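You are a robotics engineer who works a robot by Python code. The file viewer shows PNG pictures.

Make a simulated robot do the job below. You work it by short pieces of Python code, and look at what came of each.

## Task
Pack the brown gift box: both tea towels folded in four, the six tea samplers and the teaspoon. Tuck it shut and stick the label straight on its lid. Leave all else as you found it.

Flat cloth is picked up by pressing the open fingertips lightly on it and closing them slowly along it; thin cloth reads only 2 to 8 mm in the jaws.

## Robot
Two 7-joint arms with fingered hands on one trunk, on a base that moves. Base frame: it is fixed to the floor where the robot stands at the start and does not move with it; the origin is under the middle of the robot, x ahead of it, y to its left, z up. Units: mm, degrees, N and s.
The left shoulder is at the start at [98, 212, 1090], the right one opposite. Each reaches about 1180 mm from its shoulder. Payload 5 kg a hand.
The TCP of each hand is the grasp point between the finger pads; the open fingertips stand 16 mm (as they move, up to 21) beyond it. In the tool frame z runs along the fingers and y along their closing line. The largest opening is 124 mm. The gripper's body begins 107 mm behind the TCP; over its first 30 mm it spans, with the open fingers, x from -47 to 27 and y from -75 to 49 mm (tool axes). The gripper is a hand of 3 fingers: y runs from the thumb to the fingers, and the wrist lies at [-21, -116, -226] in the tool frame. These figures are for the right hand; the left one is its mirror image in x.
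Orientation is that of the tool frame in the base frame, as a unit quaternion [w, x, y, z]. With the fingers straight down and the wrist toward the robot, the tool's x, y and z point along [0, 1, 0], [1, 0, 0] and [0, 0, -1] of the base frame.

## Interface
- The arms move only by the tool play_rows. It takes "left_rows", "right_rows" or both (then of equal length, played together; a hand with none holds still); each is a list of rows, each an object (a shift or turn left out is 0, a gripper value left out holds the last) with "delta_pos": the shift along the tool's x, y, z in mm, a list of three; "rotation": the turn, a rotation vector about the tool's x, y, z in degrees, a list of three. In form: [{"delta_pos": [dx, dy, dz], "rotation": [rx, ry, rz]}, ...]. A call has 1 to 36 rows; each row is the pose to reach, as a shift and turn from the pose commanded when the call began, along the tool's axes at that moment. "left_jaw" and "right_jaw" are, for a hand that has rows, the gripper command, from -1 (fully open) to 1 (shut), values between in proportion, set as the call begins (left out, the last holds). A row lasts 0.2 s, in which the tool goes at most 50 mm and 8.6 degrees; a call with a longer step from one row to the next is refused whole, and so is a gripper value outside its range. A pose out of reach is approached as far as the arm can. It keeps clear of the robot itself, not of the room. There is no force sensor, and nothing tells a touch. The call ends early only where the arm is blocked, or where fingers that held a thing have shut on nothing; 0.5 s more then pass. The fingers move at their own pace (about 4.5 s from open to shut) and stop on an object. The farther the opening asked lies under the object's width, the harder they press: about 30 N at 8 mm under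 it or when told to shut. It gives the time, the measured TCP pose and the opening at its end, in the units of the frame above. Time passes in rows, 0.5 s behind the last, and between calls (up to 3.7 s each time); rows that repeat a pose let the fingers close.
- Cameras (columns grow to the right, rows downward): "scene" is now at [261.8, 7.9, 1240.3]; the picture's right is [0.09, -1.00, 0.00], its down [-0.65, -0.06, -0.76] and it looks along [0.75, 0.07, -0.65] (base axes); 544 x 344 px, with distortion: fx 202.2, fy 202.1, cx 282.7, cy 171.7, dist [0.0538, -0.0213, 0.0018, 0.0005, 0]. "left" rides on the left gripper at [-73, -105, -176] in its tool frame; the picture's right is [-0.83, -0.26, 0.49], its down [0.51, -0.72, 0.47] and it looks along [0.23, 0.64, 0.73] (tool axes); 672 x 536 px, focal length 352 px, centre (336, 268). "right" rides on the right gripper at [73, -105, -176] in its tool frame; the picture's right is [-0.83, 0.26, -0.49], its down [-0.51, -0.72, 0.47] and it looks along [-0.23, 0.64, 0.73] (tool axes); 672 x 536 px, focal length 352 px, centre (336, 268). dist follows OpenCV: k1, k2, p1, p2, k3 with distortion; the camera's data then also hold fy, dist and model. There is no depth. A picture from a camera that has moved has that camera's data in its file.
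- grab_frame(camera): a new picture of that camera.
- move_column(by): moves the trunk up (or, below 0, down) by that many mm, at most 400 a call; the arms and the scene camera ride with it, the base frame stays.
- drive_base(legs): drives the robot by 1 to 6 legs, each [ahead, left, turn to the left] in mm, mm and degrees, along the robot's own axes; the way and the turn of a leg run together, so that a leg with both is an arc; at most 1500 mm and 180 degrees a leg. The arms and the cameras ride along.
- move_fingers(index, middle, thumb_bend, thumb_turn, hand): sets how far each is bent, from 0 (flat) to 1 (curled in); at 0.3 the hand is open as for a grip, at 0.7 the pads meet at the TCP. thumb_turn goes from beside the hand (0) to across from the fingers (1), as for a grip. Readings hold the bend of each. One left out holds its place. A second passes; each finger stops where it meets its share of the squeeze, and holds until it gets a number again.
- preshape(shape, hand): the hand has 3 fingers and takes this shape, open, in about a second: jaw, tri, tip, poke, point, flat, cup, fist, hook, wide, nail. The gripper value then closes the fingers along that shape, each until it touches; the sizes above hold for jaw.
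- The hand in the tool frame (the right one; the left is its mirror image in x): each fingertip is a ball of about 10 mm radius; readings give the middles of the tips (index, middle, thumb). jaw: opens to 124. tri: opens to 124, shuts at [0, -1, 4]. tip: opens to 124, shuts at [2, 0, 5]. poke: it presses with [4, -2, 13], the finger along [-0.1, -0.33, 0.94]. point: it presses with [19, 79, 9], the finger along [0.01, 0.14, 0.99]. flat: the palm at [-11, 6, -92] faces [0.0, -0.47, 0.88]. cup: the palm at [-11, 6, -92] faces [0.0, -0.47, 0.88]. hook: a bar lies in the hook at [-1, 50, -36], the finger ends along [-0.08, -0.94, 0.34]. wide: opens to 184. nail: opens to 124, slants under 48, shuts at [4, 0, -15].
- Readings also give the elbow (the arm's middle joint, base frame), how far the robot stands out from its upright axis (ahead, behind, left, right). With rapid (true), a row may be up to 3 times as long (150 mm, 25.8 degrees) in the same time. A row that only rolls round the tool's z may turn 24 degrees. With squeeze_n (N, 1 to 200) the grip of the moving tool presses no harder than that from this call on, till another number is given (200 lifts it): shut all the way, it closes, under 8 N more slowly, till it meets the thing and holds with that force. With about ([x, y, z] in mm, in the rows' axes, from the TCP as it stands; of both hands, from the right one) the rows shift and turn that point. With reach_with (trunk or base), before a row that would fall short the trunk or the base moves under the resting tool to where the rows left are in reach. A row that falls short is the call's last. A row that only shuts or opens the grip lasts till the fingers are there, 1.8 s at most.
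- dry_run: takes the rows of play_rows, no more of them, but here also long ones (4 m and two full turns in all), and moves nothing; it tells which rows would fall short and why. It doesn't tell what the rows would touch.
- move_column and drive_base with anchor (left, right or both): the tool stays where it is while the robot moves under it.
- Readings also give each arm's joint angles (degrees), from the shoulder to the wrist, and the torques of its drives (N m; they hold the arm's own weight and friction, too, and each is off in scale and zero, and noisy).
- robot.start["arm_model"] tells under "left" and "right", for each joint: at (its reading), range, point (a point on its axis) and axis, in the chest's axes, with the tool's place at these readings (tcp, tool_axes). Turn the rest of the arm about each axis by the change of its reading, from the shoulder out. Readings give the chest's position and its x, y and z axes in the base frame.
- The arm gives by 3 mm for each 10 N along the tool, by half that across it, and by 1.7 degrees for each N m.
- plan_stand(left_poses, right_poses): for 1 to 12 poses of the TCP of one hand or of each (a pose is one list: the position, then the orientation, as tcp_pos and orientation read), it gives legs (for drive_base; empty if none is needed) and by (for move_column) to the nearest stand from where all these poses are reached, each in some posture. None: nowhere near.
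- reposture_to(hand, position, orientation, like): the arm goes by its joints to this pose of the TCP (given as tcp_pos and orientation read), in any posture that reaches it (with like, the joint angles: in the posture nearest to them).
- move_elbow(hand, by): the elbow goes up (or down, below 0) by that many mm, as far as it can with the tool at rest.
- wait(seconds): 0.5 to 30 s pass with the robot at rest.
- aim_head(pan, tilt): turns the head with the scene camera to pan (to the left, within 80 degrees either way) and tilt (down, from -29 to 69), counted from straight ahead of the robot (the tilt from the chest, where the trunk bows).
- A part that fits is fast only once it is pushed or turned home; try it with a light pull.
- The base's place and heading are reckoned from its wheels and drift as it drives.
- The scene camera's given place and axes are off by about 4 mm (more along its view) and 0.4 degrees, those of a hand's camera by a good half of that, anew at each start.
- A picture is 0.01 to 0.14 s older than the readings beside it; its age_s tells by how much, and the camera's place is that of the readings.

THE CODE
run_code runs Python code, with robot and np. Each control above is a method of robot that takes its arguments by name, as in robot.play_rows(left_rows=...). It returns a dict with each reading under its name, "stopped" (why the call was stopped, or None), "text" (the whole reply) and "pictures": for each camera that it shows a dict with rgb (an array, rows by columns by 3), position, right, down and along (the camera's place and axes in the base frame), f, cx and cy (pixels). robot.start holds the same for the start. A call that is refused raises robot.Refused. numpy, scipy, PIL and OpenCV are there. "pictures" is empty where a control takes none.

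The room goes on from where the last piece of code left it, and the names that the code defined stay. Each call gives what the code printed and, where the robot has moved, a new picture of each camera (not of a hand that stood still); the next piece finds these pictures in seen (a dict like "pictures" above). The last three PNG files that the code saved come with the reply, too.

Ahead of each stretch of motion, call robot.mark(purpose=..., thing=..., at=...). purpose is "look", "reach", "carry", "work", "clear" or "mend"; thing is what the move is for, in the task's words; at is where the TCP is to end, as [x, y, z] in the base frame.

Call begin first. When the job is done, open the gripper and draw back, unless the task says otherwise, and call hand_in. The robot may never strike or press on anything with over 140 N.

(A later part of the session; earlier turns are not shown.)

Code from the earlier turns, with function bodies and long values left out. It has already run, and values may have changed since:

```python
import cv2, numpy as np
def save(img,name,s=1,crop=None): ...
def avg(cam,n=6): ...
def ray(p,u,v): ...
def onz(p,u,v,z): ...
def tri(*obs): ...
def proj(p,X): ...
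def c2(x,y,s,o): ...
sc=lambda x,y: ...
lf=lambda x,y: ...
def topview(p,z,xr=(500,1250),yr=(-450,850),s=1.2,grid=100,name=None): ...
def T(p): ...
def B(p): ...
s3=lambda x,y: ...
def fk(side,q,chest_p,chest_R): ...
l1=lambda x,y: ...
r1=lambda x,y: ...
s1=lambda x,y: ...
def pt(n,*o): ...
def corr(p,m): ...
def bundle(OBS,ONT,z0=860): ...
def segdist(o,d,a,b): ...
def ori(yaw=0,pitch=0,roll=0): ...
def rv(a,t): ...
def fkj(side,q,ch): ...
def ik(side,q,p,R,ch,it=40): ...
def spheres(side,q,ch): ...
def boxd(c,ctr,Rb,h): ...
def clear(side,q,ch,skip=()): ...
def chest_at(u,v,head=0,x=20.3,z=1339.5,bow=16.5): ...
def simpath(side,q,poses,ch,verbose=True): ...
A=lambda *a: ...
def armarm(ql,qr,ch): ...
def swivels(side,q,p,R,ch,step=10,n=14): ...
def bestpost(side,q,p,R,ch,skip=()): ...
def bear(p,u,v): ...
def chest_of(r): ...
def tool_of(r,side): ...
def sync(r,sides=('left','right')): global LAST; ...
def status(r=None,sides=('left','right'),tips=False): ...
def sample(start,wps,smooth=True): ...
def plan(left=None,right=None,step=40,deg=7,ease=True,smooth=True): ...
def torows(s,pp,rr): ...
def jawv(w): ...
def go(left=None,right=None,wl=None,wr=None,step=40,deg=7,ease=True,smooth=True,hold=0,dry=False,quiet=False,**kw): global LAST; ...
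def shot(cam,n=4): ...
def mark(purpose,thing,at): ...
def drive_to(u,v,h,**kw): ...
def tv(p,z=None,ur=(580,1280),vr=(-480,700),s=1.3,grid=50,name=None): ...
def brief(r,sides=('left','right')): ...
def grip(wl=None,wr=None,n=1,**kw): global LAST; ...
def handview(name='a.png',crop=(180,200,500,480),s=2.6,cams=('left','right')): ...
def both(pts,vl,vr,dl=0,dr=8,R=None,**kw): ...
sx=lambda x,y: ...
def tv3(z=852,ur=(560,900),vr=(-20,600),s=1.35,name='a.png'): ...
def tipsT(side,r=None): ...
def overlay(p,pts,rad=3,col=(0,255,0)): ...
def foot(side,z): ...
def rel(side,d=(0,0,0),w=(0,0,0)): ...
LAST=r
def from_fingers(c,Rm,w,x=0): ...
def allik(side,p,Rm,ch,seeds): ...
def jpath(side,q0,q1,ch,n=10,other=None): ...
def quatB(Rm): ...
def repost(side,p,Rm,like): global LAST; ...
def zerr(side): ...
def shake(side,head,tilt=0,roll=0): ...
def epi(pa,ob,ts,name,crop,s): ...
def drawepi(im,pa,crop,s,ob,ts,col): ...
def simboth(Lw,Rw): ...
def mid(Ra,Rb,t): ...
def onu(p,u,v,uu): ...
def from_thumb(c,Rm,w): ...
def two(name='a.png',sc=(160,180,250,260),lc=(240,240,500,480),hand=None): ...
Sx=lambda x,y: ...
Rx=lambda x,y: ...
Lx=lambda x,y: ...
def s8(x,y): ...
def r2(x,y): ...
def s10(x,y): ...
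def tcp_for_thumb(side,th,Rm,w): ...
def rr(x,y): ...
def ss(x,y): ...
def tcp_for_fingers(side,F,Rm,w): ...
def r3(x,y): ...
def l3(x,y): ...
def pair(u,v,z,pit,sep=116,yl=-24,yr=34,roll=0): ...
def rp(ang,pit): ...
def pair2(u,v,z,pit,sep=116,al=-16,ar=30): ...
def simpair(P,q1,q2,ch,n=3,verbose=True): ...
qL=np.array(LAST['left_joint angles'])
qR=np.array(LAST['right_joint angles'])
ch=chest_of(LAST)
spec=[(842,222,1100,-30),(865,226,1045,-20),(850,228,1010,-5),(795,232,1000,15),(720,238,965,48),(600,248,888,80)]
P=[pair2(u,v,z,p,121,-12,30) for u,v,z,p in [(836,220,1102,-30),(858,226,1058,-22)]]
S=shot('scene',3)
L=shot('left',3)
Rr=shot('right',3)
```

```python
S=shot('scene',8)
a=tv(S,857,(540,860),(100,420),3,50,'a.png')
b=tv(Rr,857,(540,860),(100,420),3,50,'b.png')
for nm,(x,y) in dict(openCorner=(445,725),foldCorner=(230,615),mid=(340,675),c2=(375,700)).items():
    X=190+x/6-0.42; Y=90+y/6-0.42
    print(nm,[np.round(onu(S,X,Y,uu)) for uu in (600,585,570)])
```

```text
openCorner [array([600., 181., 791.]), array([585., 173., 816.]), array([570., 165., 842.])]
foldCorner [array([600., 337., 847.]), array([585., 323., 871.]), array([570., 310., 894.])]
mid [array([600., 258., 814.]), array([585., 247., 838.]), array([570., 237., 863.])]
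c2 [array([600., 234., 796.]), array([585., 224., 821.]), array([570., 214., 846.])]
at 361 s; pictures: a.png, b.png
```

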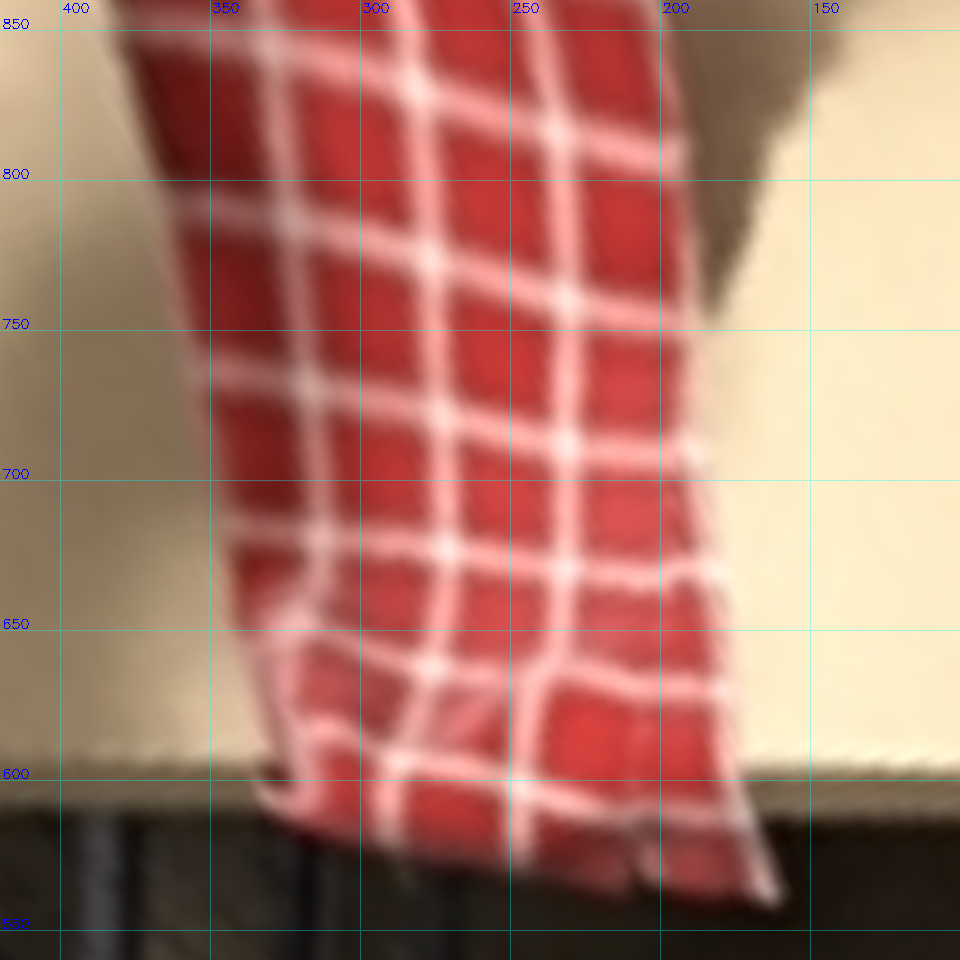

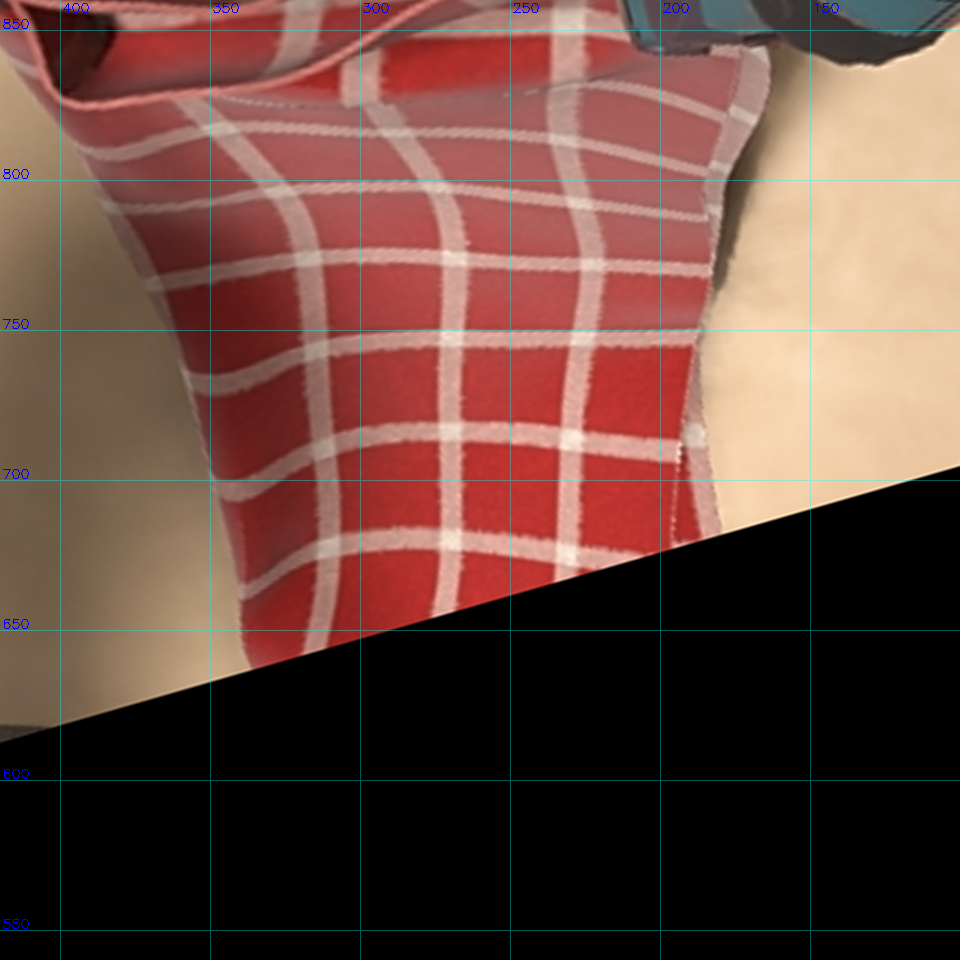

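```python
qL=np.array(LAST['left_joint angles']); qR=np.array(LAST['right_joint angles']); ch=chest_of(LAST)
spec=[(850,234,1015,-6),(798,244,1005,15),(722,254,975,48),(650,260,925,70),(606,262,893,80)]
P=[pair2(u,v,z,p,121,-12,30) for u,v,z,p in spec]
simpair(P,qL,qR,ch)
mark('work','red tea towel',(606,262,893))
go(left=[a for a,b in P],right=[b for a,b in P],step=26,deg=6.5)
S=shot('scene',4); L=shot('left',3); Rr=shot('right',3)
save(S['rgb'],'s.png',6,(170,110,320,260)); save(L['rgb'],'l.png',1.5); save(Rr['rgb'],'r.png',1.5)
```

```text
[ 850.  234. 1015.] err 0 gap 57 L [105  44 -99  75  88 -47  28] R [ 82  19 -67  81  44 -63  79] {'sign': (41, 'rfore')}
[ 798.  244. 1005.] err 0 gap 57 L [ 100   57 -100   96   52  -28   56] R [ 75  22 -72  97  14 -61  93] {'sign': (58, 'rfore')}
[722. 254. 975.] err 0 gap 57 L [ 42  62 -48 108 -43 -19 114] R [ 63  22 -79 103 -39 -62 107] {'fence': (64, 'lelbow')}
[650. 260. 925.] err 0 gap 57 L [  24   57  -41  101 -110  -39  164] R [ 55  20 -87  96 -74 -69 119] {'table': (43, 'rthumb')}
[606. 262. 893.] err 0 gap 57 L [  21   55  -44   95 -121  -56  170] R [ 53  17 -92  90 -88 -75 123] {'table': (42, 'rthumb')}
t 366.5 stopped None base [39.7, -76.8, 20.9] chest [  41.2  -79.4 1339.9]
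left tcp [605.5 320.8 892. ] err [-0.5 -1.7 -1. ] [-0.3  0.1 -0.2] w 0.0 elb [-14.7 178.5 857.9] q [  8.   5.  19.  95. -43.  47.  62.] {'fence': (288, 'fore'), 'sign': (378, 'thumb'), 'disp': (464, 'knuckle')}
right tcp [603.9 202.6 894.3] err [-2.1  1.1  1.3] [-0.1 -0.3 -0. ] w 0.0 elb [ 385.6 -346.8  958.2] q [ 53.  17. -92.  90. -88. -76. 122.] {'sign': (150, 'fore'), 'bfront': (391, 'knuckle'), 'bleft': (391, 'knuckle')}
at 368 s; pictures: scene, right, left, s.png, l.png, r.png
```

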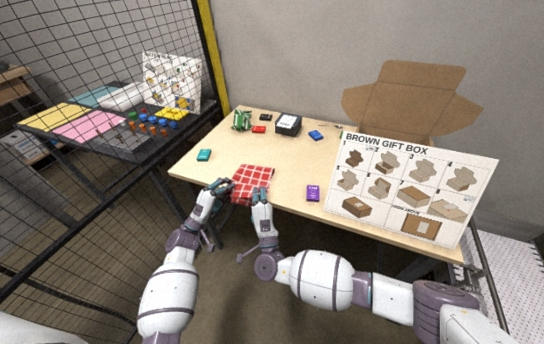

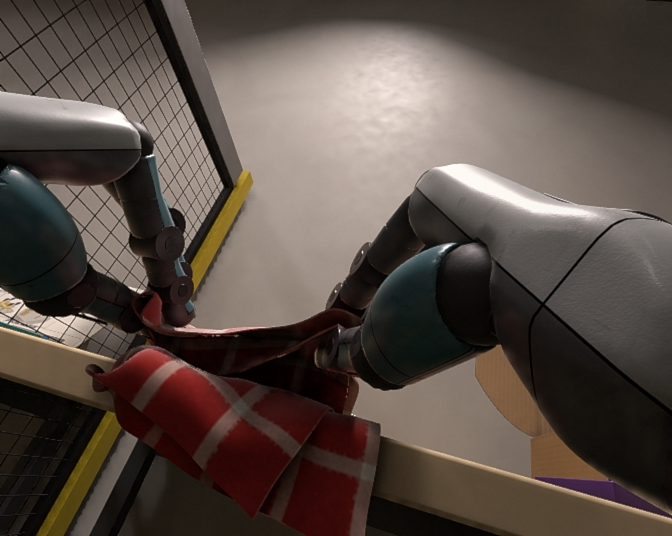

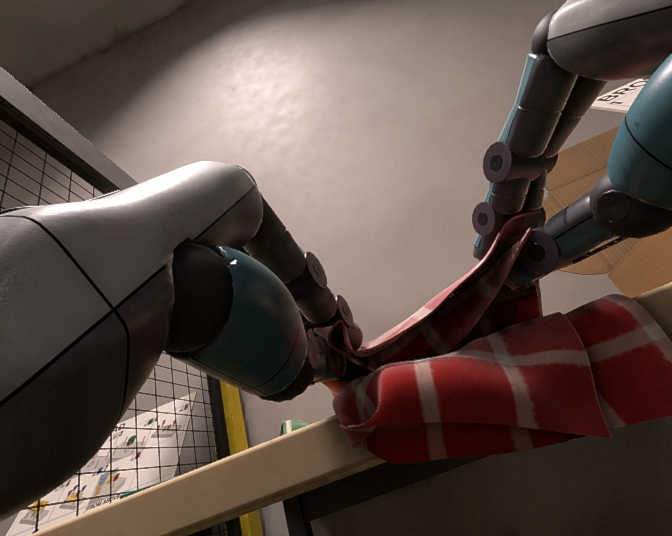

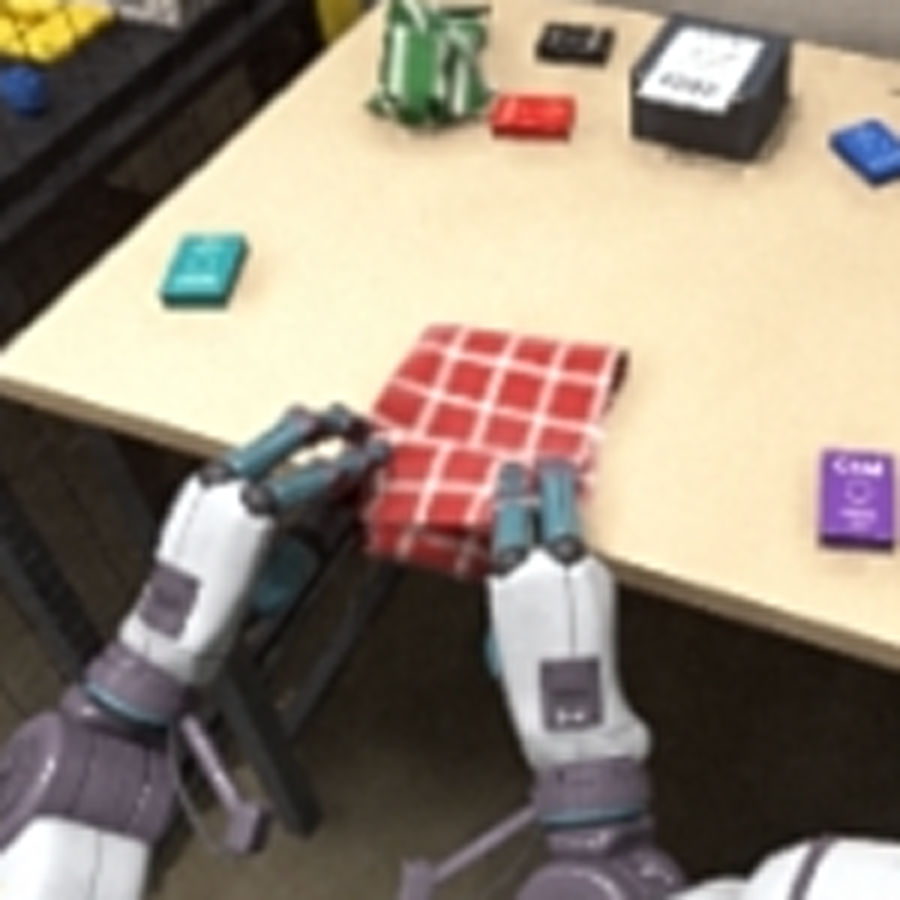

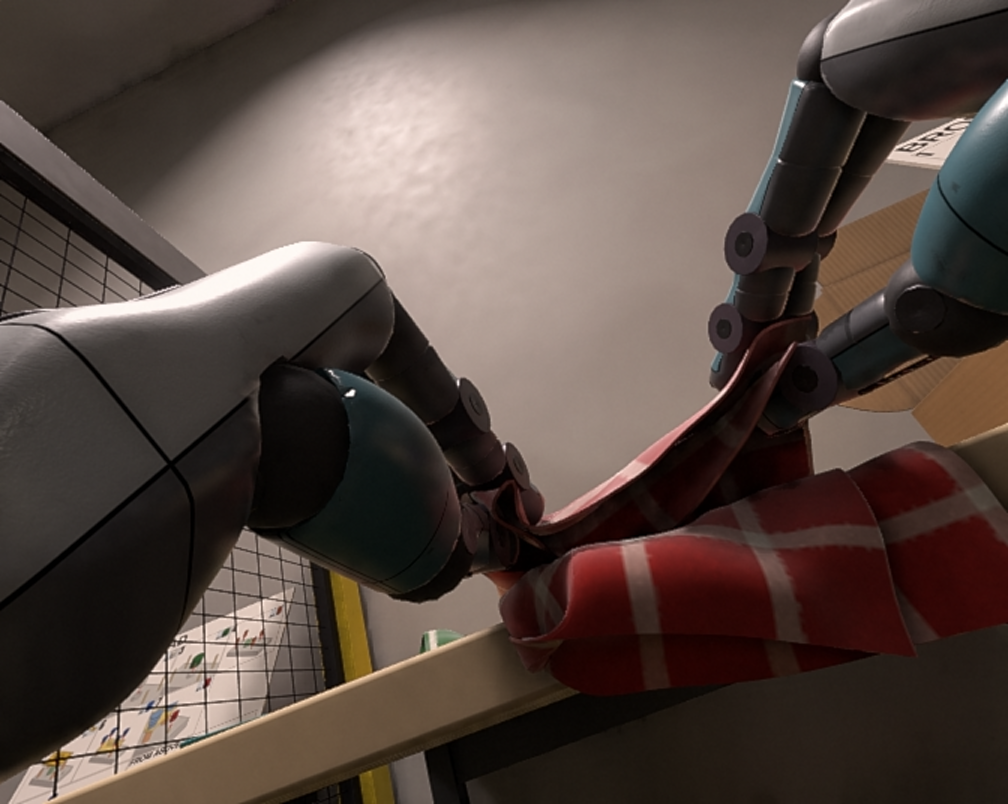

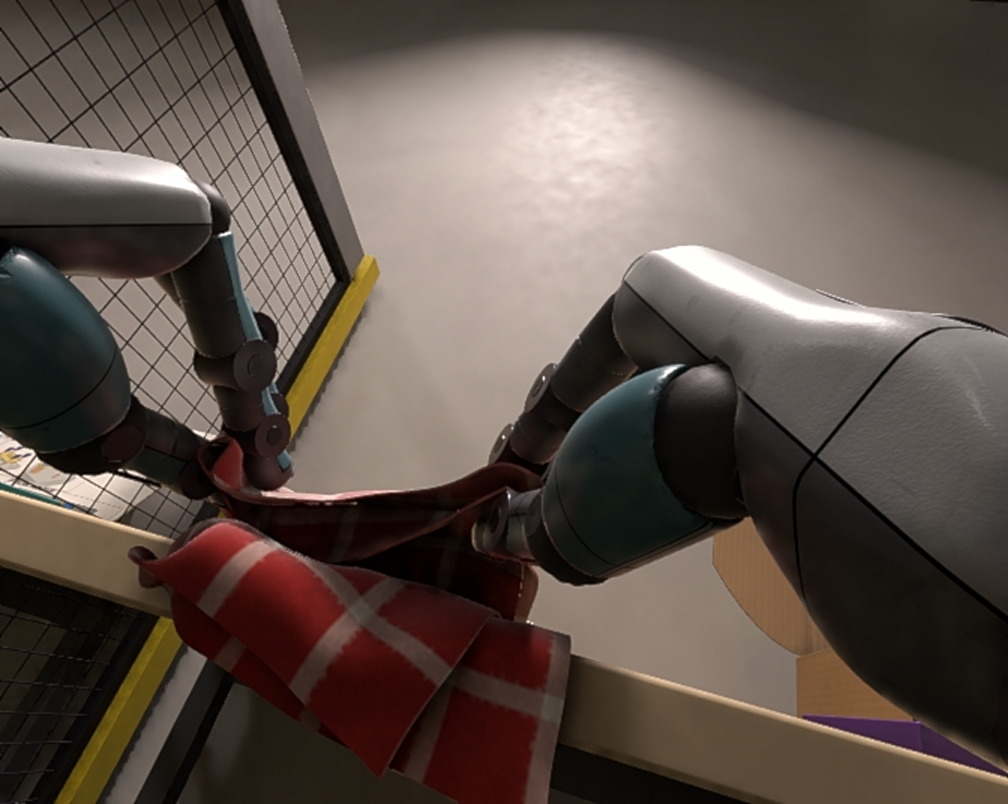

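```python
k=1.5
pt('nearCornerLow',(Rr,382/k,775/k),(L,916/k,655/k))
pt('stripe cross',(Rr,355/k,605/k),(L,755/k,535/k))
pt('upper R corner',(L,815/k,318/k),(S,170+575/6,110+520/6))
print('far layer edge at table edge',np.round(onu(Rr,570/k,640/k,603)), np.round(onu(Rr,550/k,800/k,595)))
print('fold corner',np.round(onu(Rr,133/k,552/k,595)),np.round(onu(L,540/k,672/k,595)))
a=tv(S,865,(520,860),(100,420),3,50,'a.png')
b=tv(S,893,(520,860),(100,420),3,50,'b.png')
```

```text
nearCornerLow [595.1 217.9 801.1] [3.6, 3.6]
stripe cross [583.6 243.  844.6] [3.8, 3.8]
upper R corner [592.8 170.3 909.4] [10.7, 10.7]
far layer edge at table edge [603. 169. 852.] [595. 166. 805.]
fold corner [595. 339. 838.] [595. 323. 835.]
at 368 s; pictures: a.png, b.png
```

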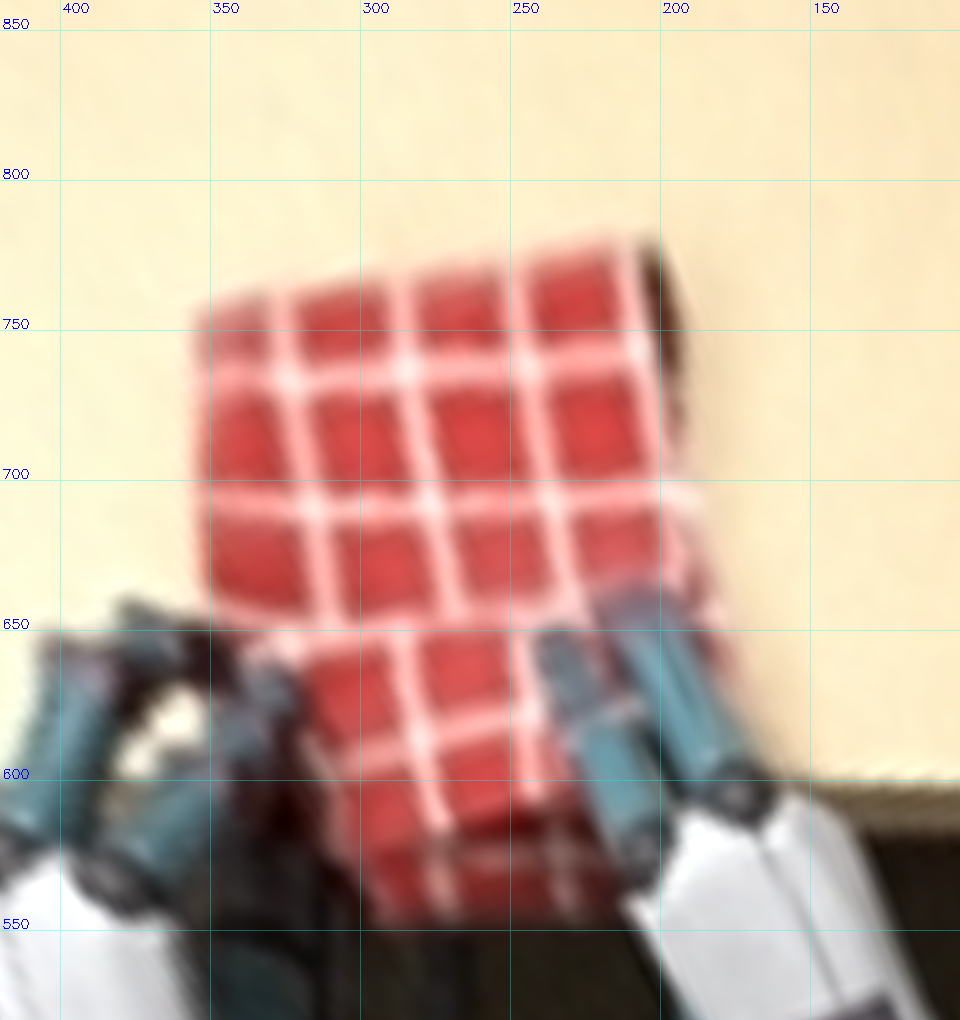

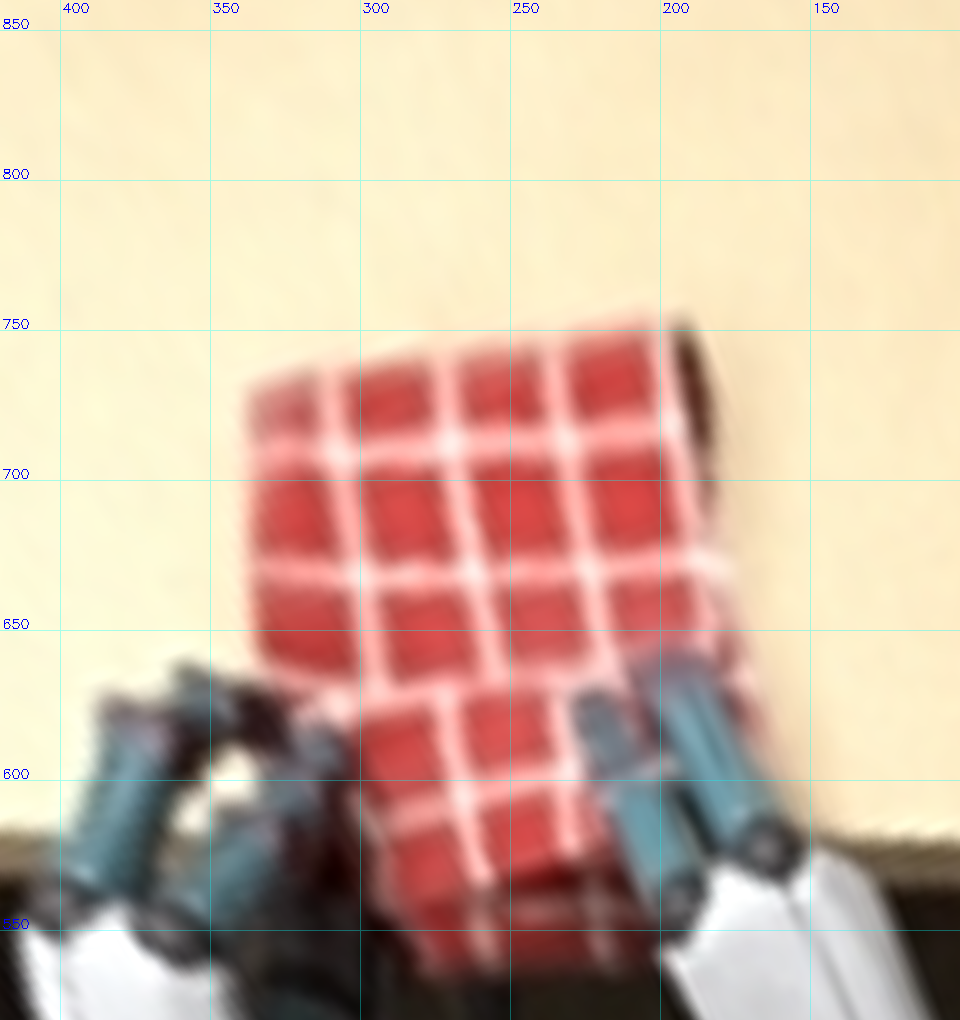

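```python
L=shot('left',8); Rr=shot('right',8)
def gam(im,g=0.55): return (255*(im/255.)**g).astype(np.uint8)
save(gam(L['rgb']),'l.png',6,(300,310,480,480)); save(gam(Rr['rgb']),'r.png',6,(70,300,250,470))
save(gam(L['rgb']),'l2.png',3.2,(300,190,672,480))
```

```text
at 374 s; pictures: l.png, r.png, l2.png
```

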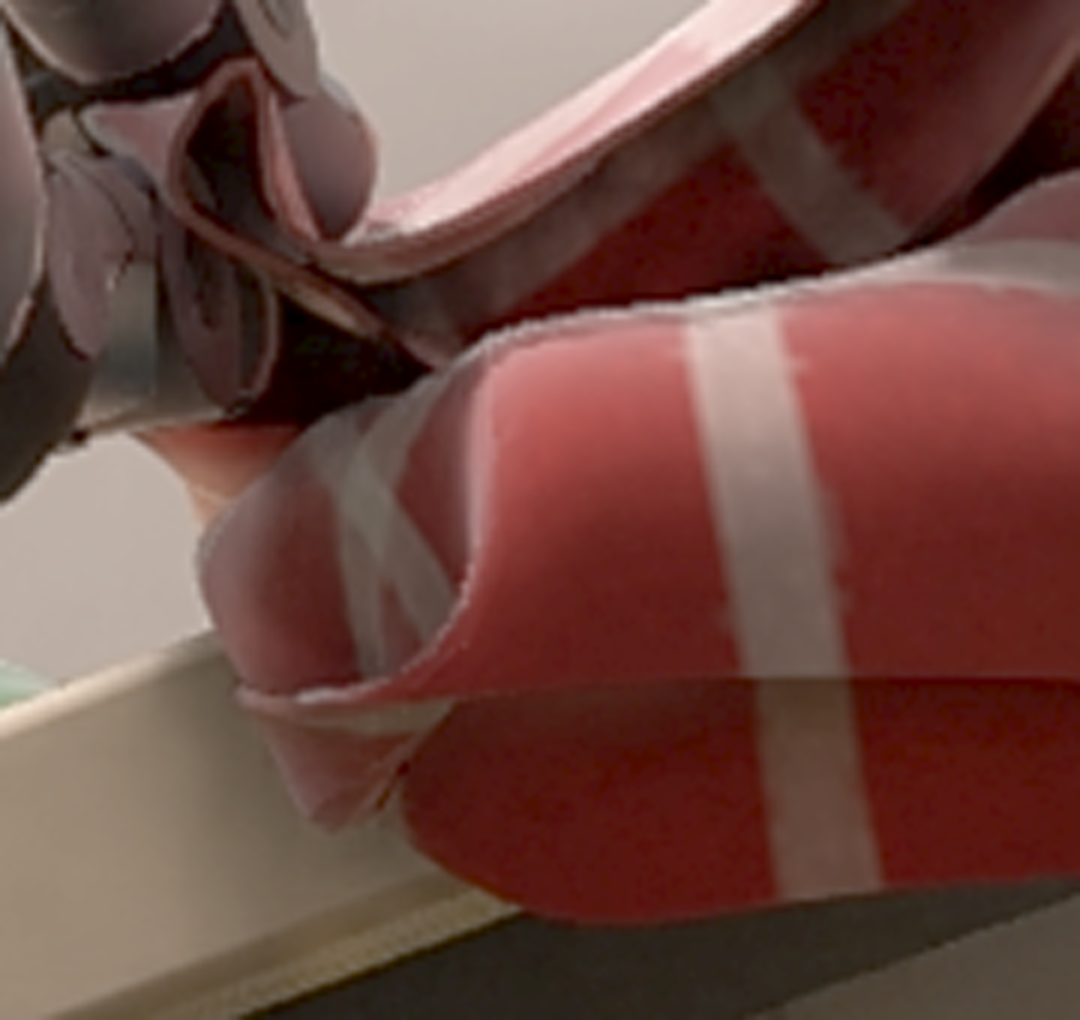

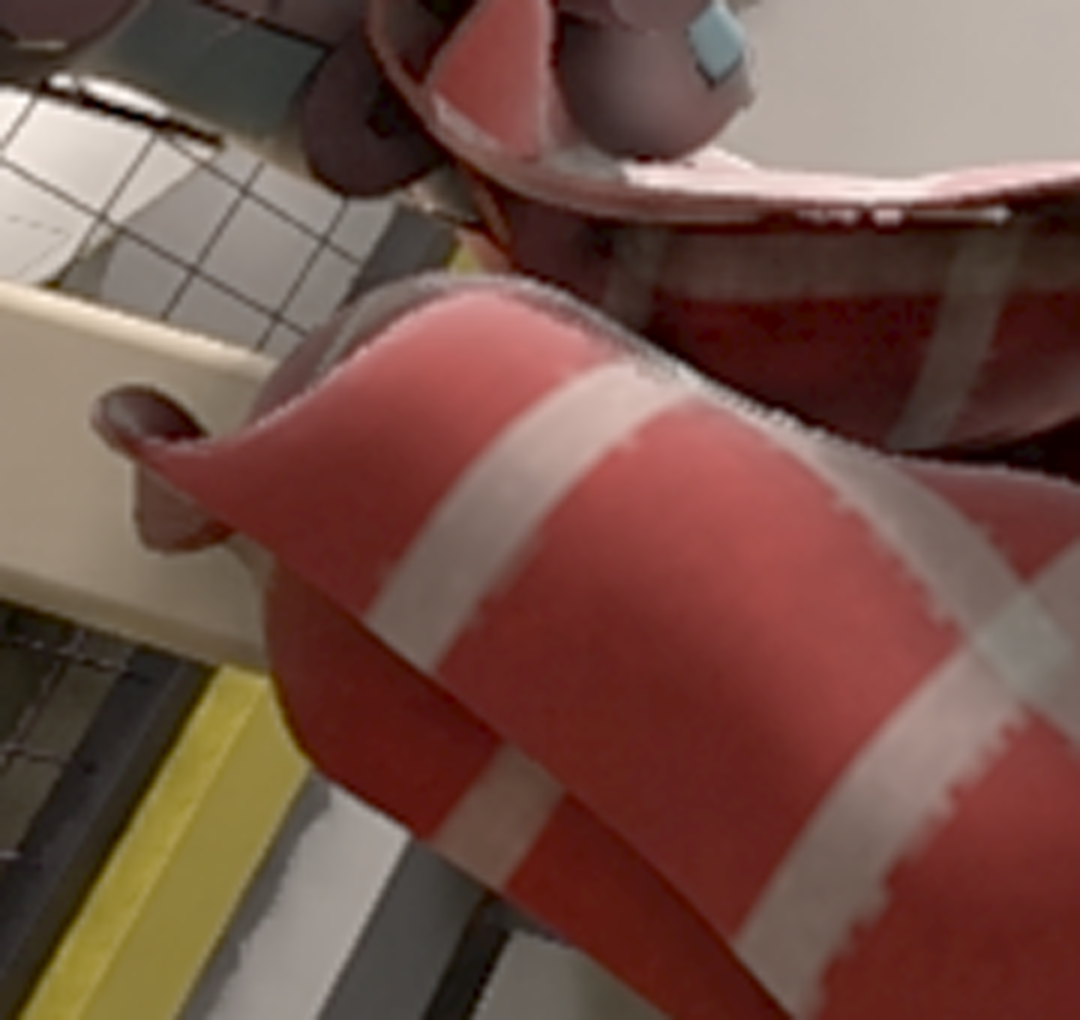

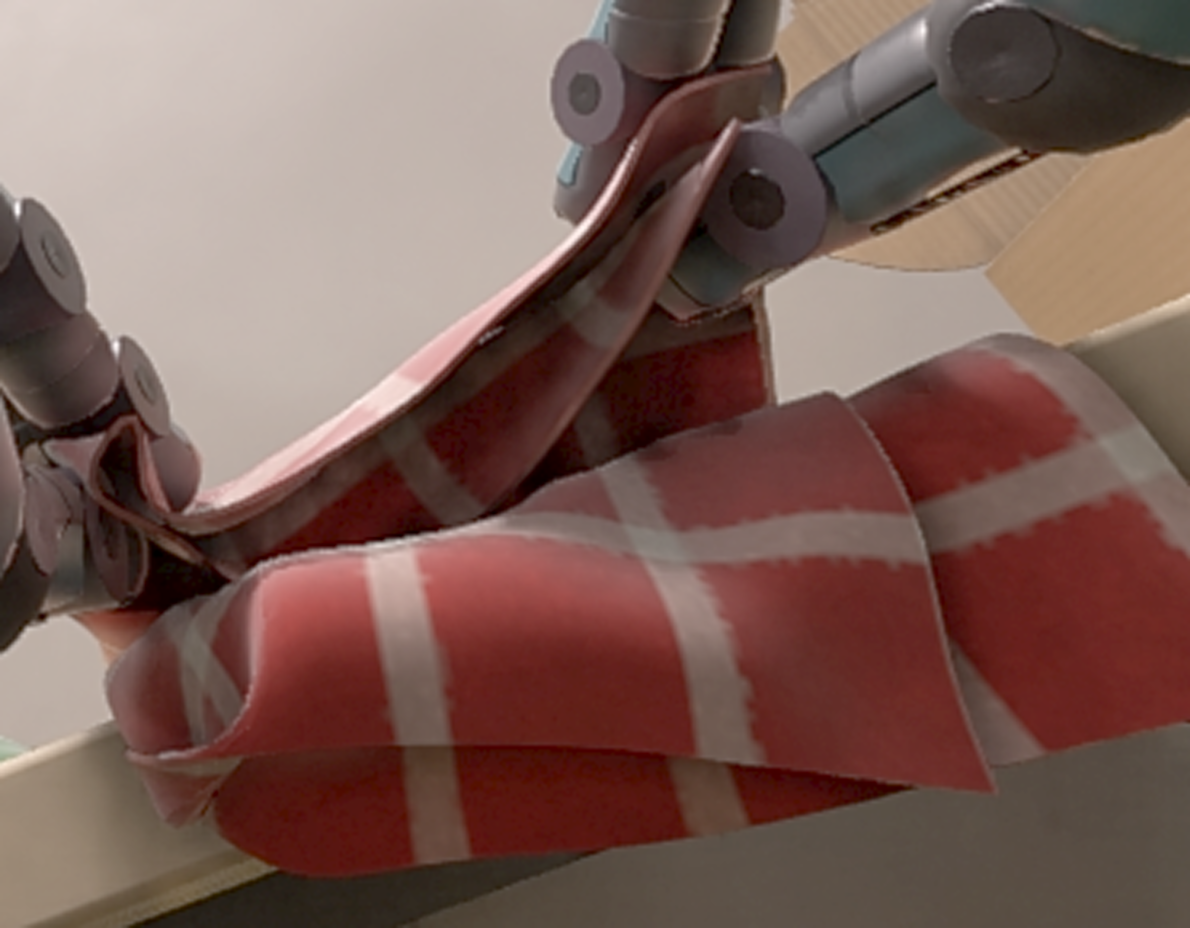

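```python
pt('L2 s2 hem',(Rr,136.6,407.1),(L,432.5,422.5))
pt('L2 s1 hem',(Rr,198.8,463.8),(L,527.8,427.2))
pt('L1 s3 hem',(Rr,147.1,443.8),(L,437.2,458.5))
pt('L2 corner',(Rr,254.5,516.5),(L,610.5,437.2))
pt('L2 tip',(Rr,70+100/6,300+415/6),(L,300+240/6,310+692/6))
pt('L2 s1 x c1',(Rr,70+1020/6-.4,300+640/6-.4),(L,300+665/3.2-.3,190+548/3.2-.3))
pt('L2 s2 x c1',(Rr,70+660/6-.4,300+380/6-.4),(L,300+735/6-.4,310+305/6-.4))
print(tipsT('left')); print(tipsT('right'))
```

```text
L2 s2 hem [571.6 285.2 829.1] [3.7, 3.7]
L2 s1 hem [583.2 248.9 814.9] [4.0, 4.0]
L1 s3 hem [606.1 289.8 815.1] [4.1, 4.1]
L2 corner [595.4 217.9 801. ] [3.5, 3.5]
L2 tip [574.6 323.8 840.3] [5.0, 5.0]
L2 s1 x c1 [586.4 241.7 843.2] [3.1, 3.1]
L2 s2 x c1 [575.9 278.1 854.8] [3.9, 3.9]
[[607.9 311.  891.8]
 [616.5 330.1 900.5]
 [608.6 328.8 883.1]]
[[606.7 211.3 901.4]
 [614.9 191.2 895.6]
 [606.8 204.8 883.9]]
at 374 s; pictures: none, as the robot has not moved
```

```python
mark('work','red tea towel',(611,355,892))
Lp=(A(611,354,892),rp(-14,80)); Rp=(A(597,234,890),rp(26,80))
simboth([Lp],[Rp])
go(left=[Lp],right=[Rp],step=14,quiet=True)
mark('clear','red tea towel',(550,355,900))
Lp2=(A(609,354,901),Lp[1]); Rp2=(A(595,234,899),Rp[1])
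go(left=[Lp2],right=[Rp2],wl=28,wr=28,hold=4,quiet=True)
Lw=[(A(575,358,899),Lp[1]),(A(545,356,893),rp(-16,80))]; Rw=[(A(562,222,897),Rp[1]),(A(530,195,890),rp(34,80))]
simboth(Lw,Rw)
go(left=Lw,right=Rw,step=18)
S=shot('scene',4); L=shot('left',4); Rr=shot('right',4)
a=tv(S,865,(520,860),(100,420),3,50,'a.png'); save(gam(L['rgb']),'l.png',1.6); save(gam(Rr['rgb']),'r.png',1.6)
```

```text
left [611. 354. 892.] err 0 q [ 11.   8.  20.  91. -41.  49.  64.] elb [ -2. 210. 862.] {'table': (61, 'thumb'), 'fence': (248, 'fore'), 'sign': (411, 'thumb')}
right [597. 234. 890.] err 0 q [ 51.  12. -91.  86. -87. -78. 118.] elb [ 373. -306.  944.] {'table': (69, 'thumb'), 'sign': (165, 'fore'), 'bfront': (411, 'fore')}
   gap (51, 'cam', 'cam') sep 121
left [575. 358. 899.] err 0 q [  5.  13.  17.  95. -33.  46.  60.] elb [-50. 239. 873.] {'table': (98, 'thumb'), 'fence': (244, 'fore'), 'sign': (425, 'thumb')}
right [562. 222. 897.] err 0 q [ 50.  14. -92.  91. -88. -79. 115.] elb [ 362. -322.  938.] {'table': (104, 'thumb'), 'sign': (190, 'fore'), 'bfront': (426, 'elbow')}
   gap (66, 'cam', 'cam') sep 137
left [545. 356. 893.] err 0 q [  2.  14.  18.  96. -32.  49.  61.] elb [-74. 241. 878.] {'table': (126, 'knuckle'), 'fence': (238, 'fore'), 'sign': (434, 'knuckle')}
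right [530. 195. 890.] err 0 q [ 50.  19. -96.  96. -92. -77. 121.] elb [ 366. -368.  948.] {'table': (125, 'knuckle'), 'sign': (193, 'elbow'), 'bfront': (422, 'elbow')}
   gap (125, 'cam', 'cam') sep 162
t 379.5 stopped None base [39.7, -76.8, 20.9] chest [  41.   -79.6 1340.1]
left tcp [544.9 355.5 893.3] err [-0.1 -0.5  0.3] [-0.3 -0.  -0.2] w 29.0 elb [-75.2 242.9 878.9] q [  2.  14.  18.  96. -31.  49.  60.] {'fence': (239, 'fore'), 'sign': (434, 'knuckle'), 'disp': (527, 'knuckle')}
right tcp [529.4 195.  890.5] err [-0.6 -0.   0.5] [0.  0.2 0. ] w 28.2 elb [ 364.9 -368.   946.9] q [ 50.  20. -96.  96. -92. -77. 121.] {'sign': (194, 'elbow'), 'bfront': (422, 'elbow'), 'bright': (423, 'elbow')}
at 381 s; pictures: scene, right, left, a.png, l.png, r.png
```

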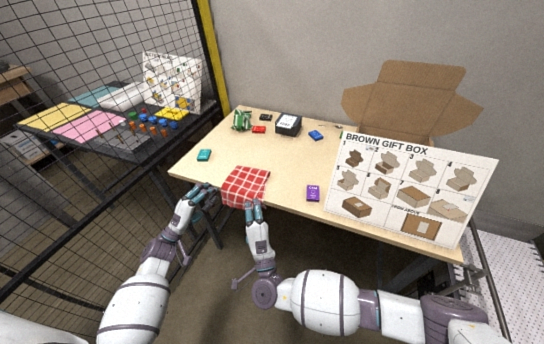

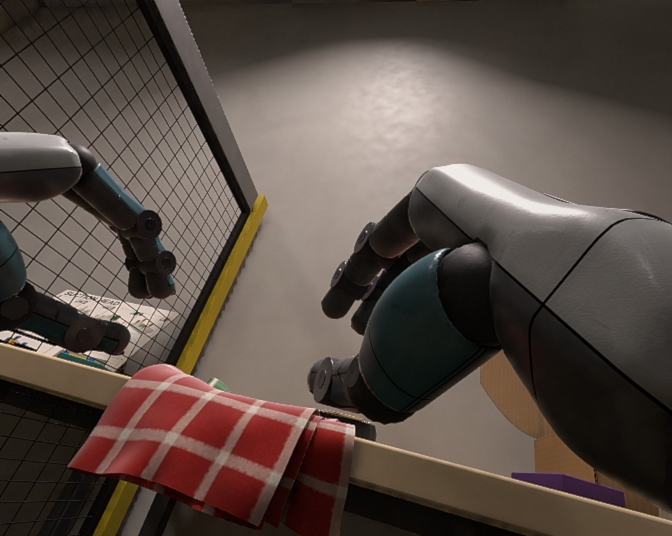

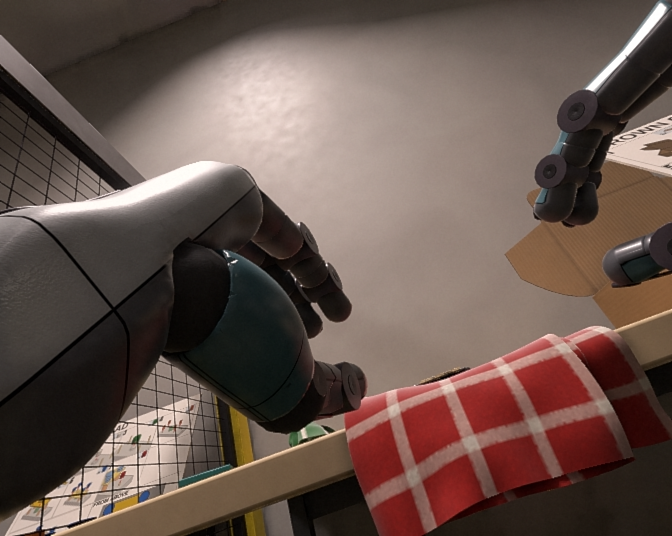

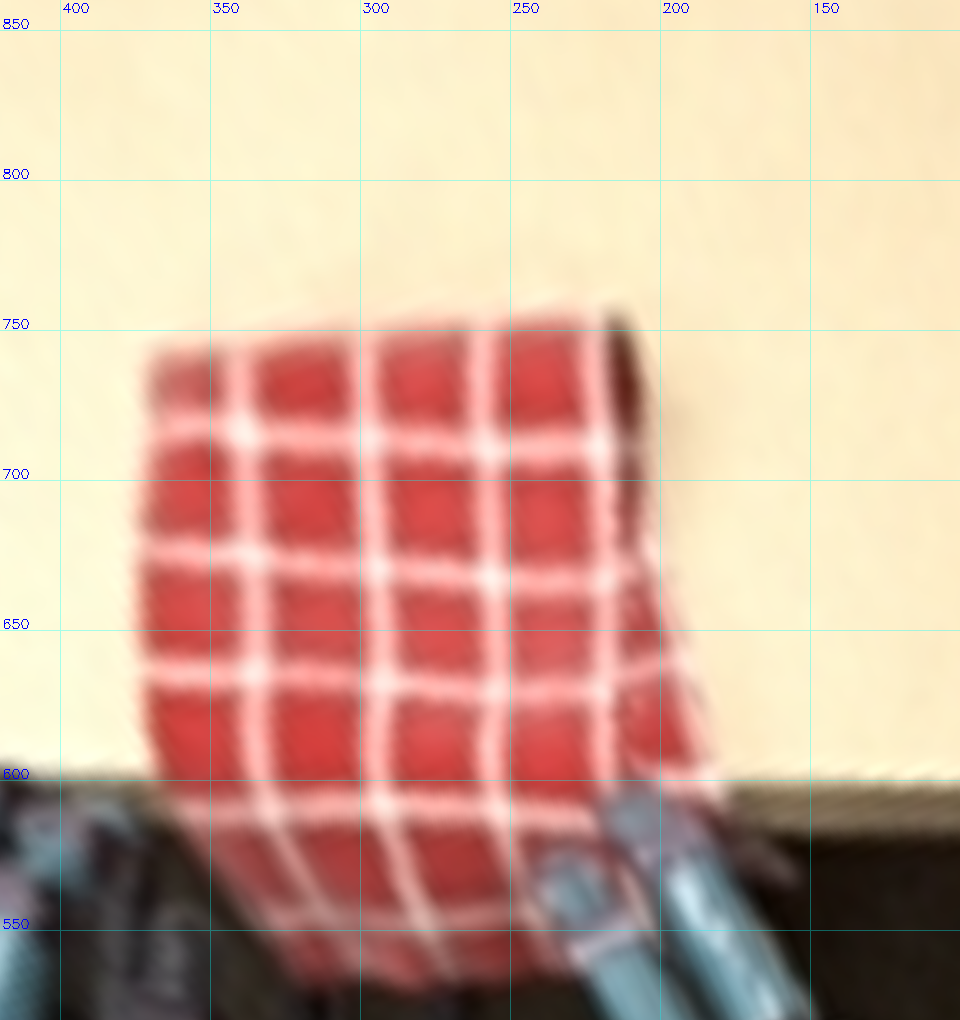

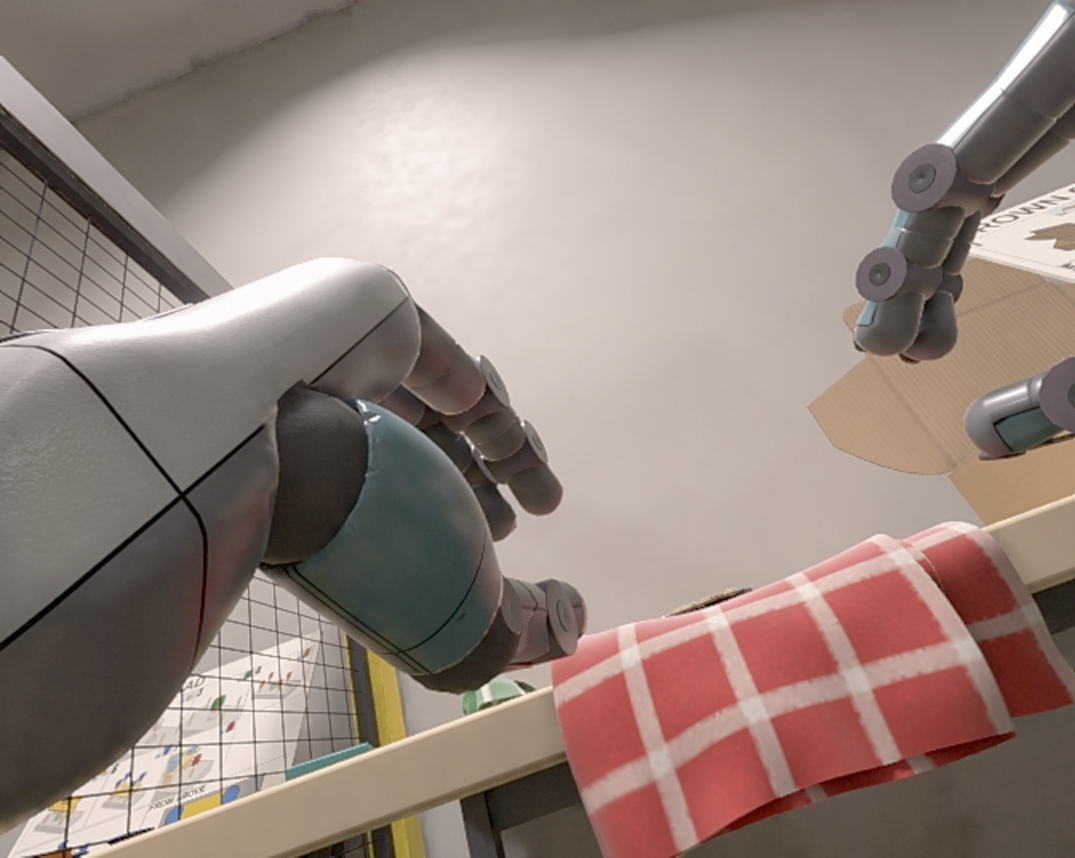

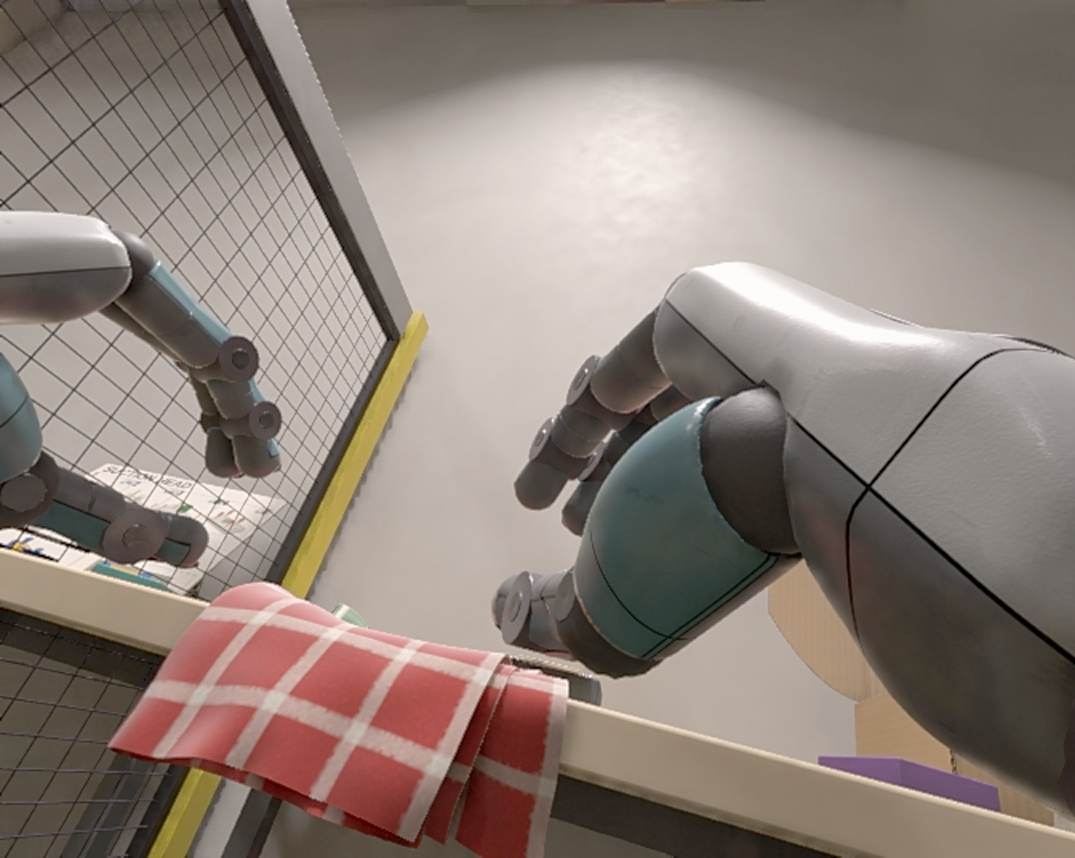

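```python
L=shot('left',8); Rr=shot('right',8)
save(gam(L['rgb']),'l.png',3.6,(330,300,672,536)); save(gam(Rr['rgb']),'r.png',3.8,(50,340,380,536))
k=1.6
pt('L4 corner',(Rr,408/k,840/k),(L,1010/k,733/k))
pt('L4 s1 x c1',(Rr,355/k,728/k),(L,855/k,680/k))
pt('L4 s2 x c1',(Rr,270/k,698/k),(L,752/k,710/k))
pt('L4 s3 x c1',(Rr,192/k,692/k),(L,660/k,765/k))
pt('L4 s1 x c2',(Rr,402/k,658/k),(L,805/k,590/k))
pt('L4 s2 hem',(Rr,230/k,767/k),(L,785/k,795/k))
pt('L4 s1 hem',(Rr,315/k,798/k),(L,890/k,762/k))
pt('L1 edge x c1',(Rr,548/k,785/k),(L,1032/k,615/k))
```

```text
L4 corner [582.1 226.3 786.7] [3.5, 3.5]
L4 s1 x c1 [582.5 263.  816.2] [3.1, 3.1]
L4 s2 x c1 [576.3 302.2 818.1] [3.4, 3.4]
L4 s3 x c1 [578.1 339.5 811.8] [3.6, 3.6]
L4 s1 x c2 [595.9 259.1 850.1] [4.7, 4.7]
L4 s2 hem [574.1 304.1 791.8] [4.1, 4.1]
L4 s1 hem [579.3 267.  790.3] [3.8, 3.8]
L1 edge x c1 [608.3 181.  816.2] [2.9, 2.9]
at 381 s; pictures: l.png, r.png
```

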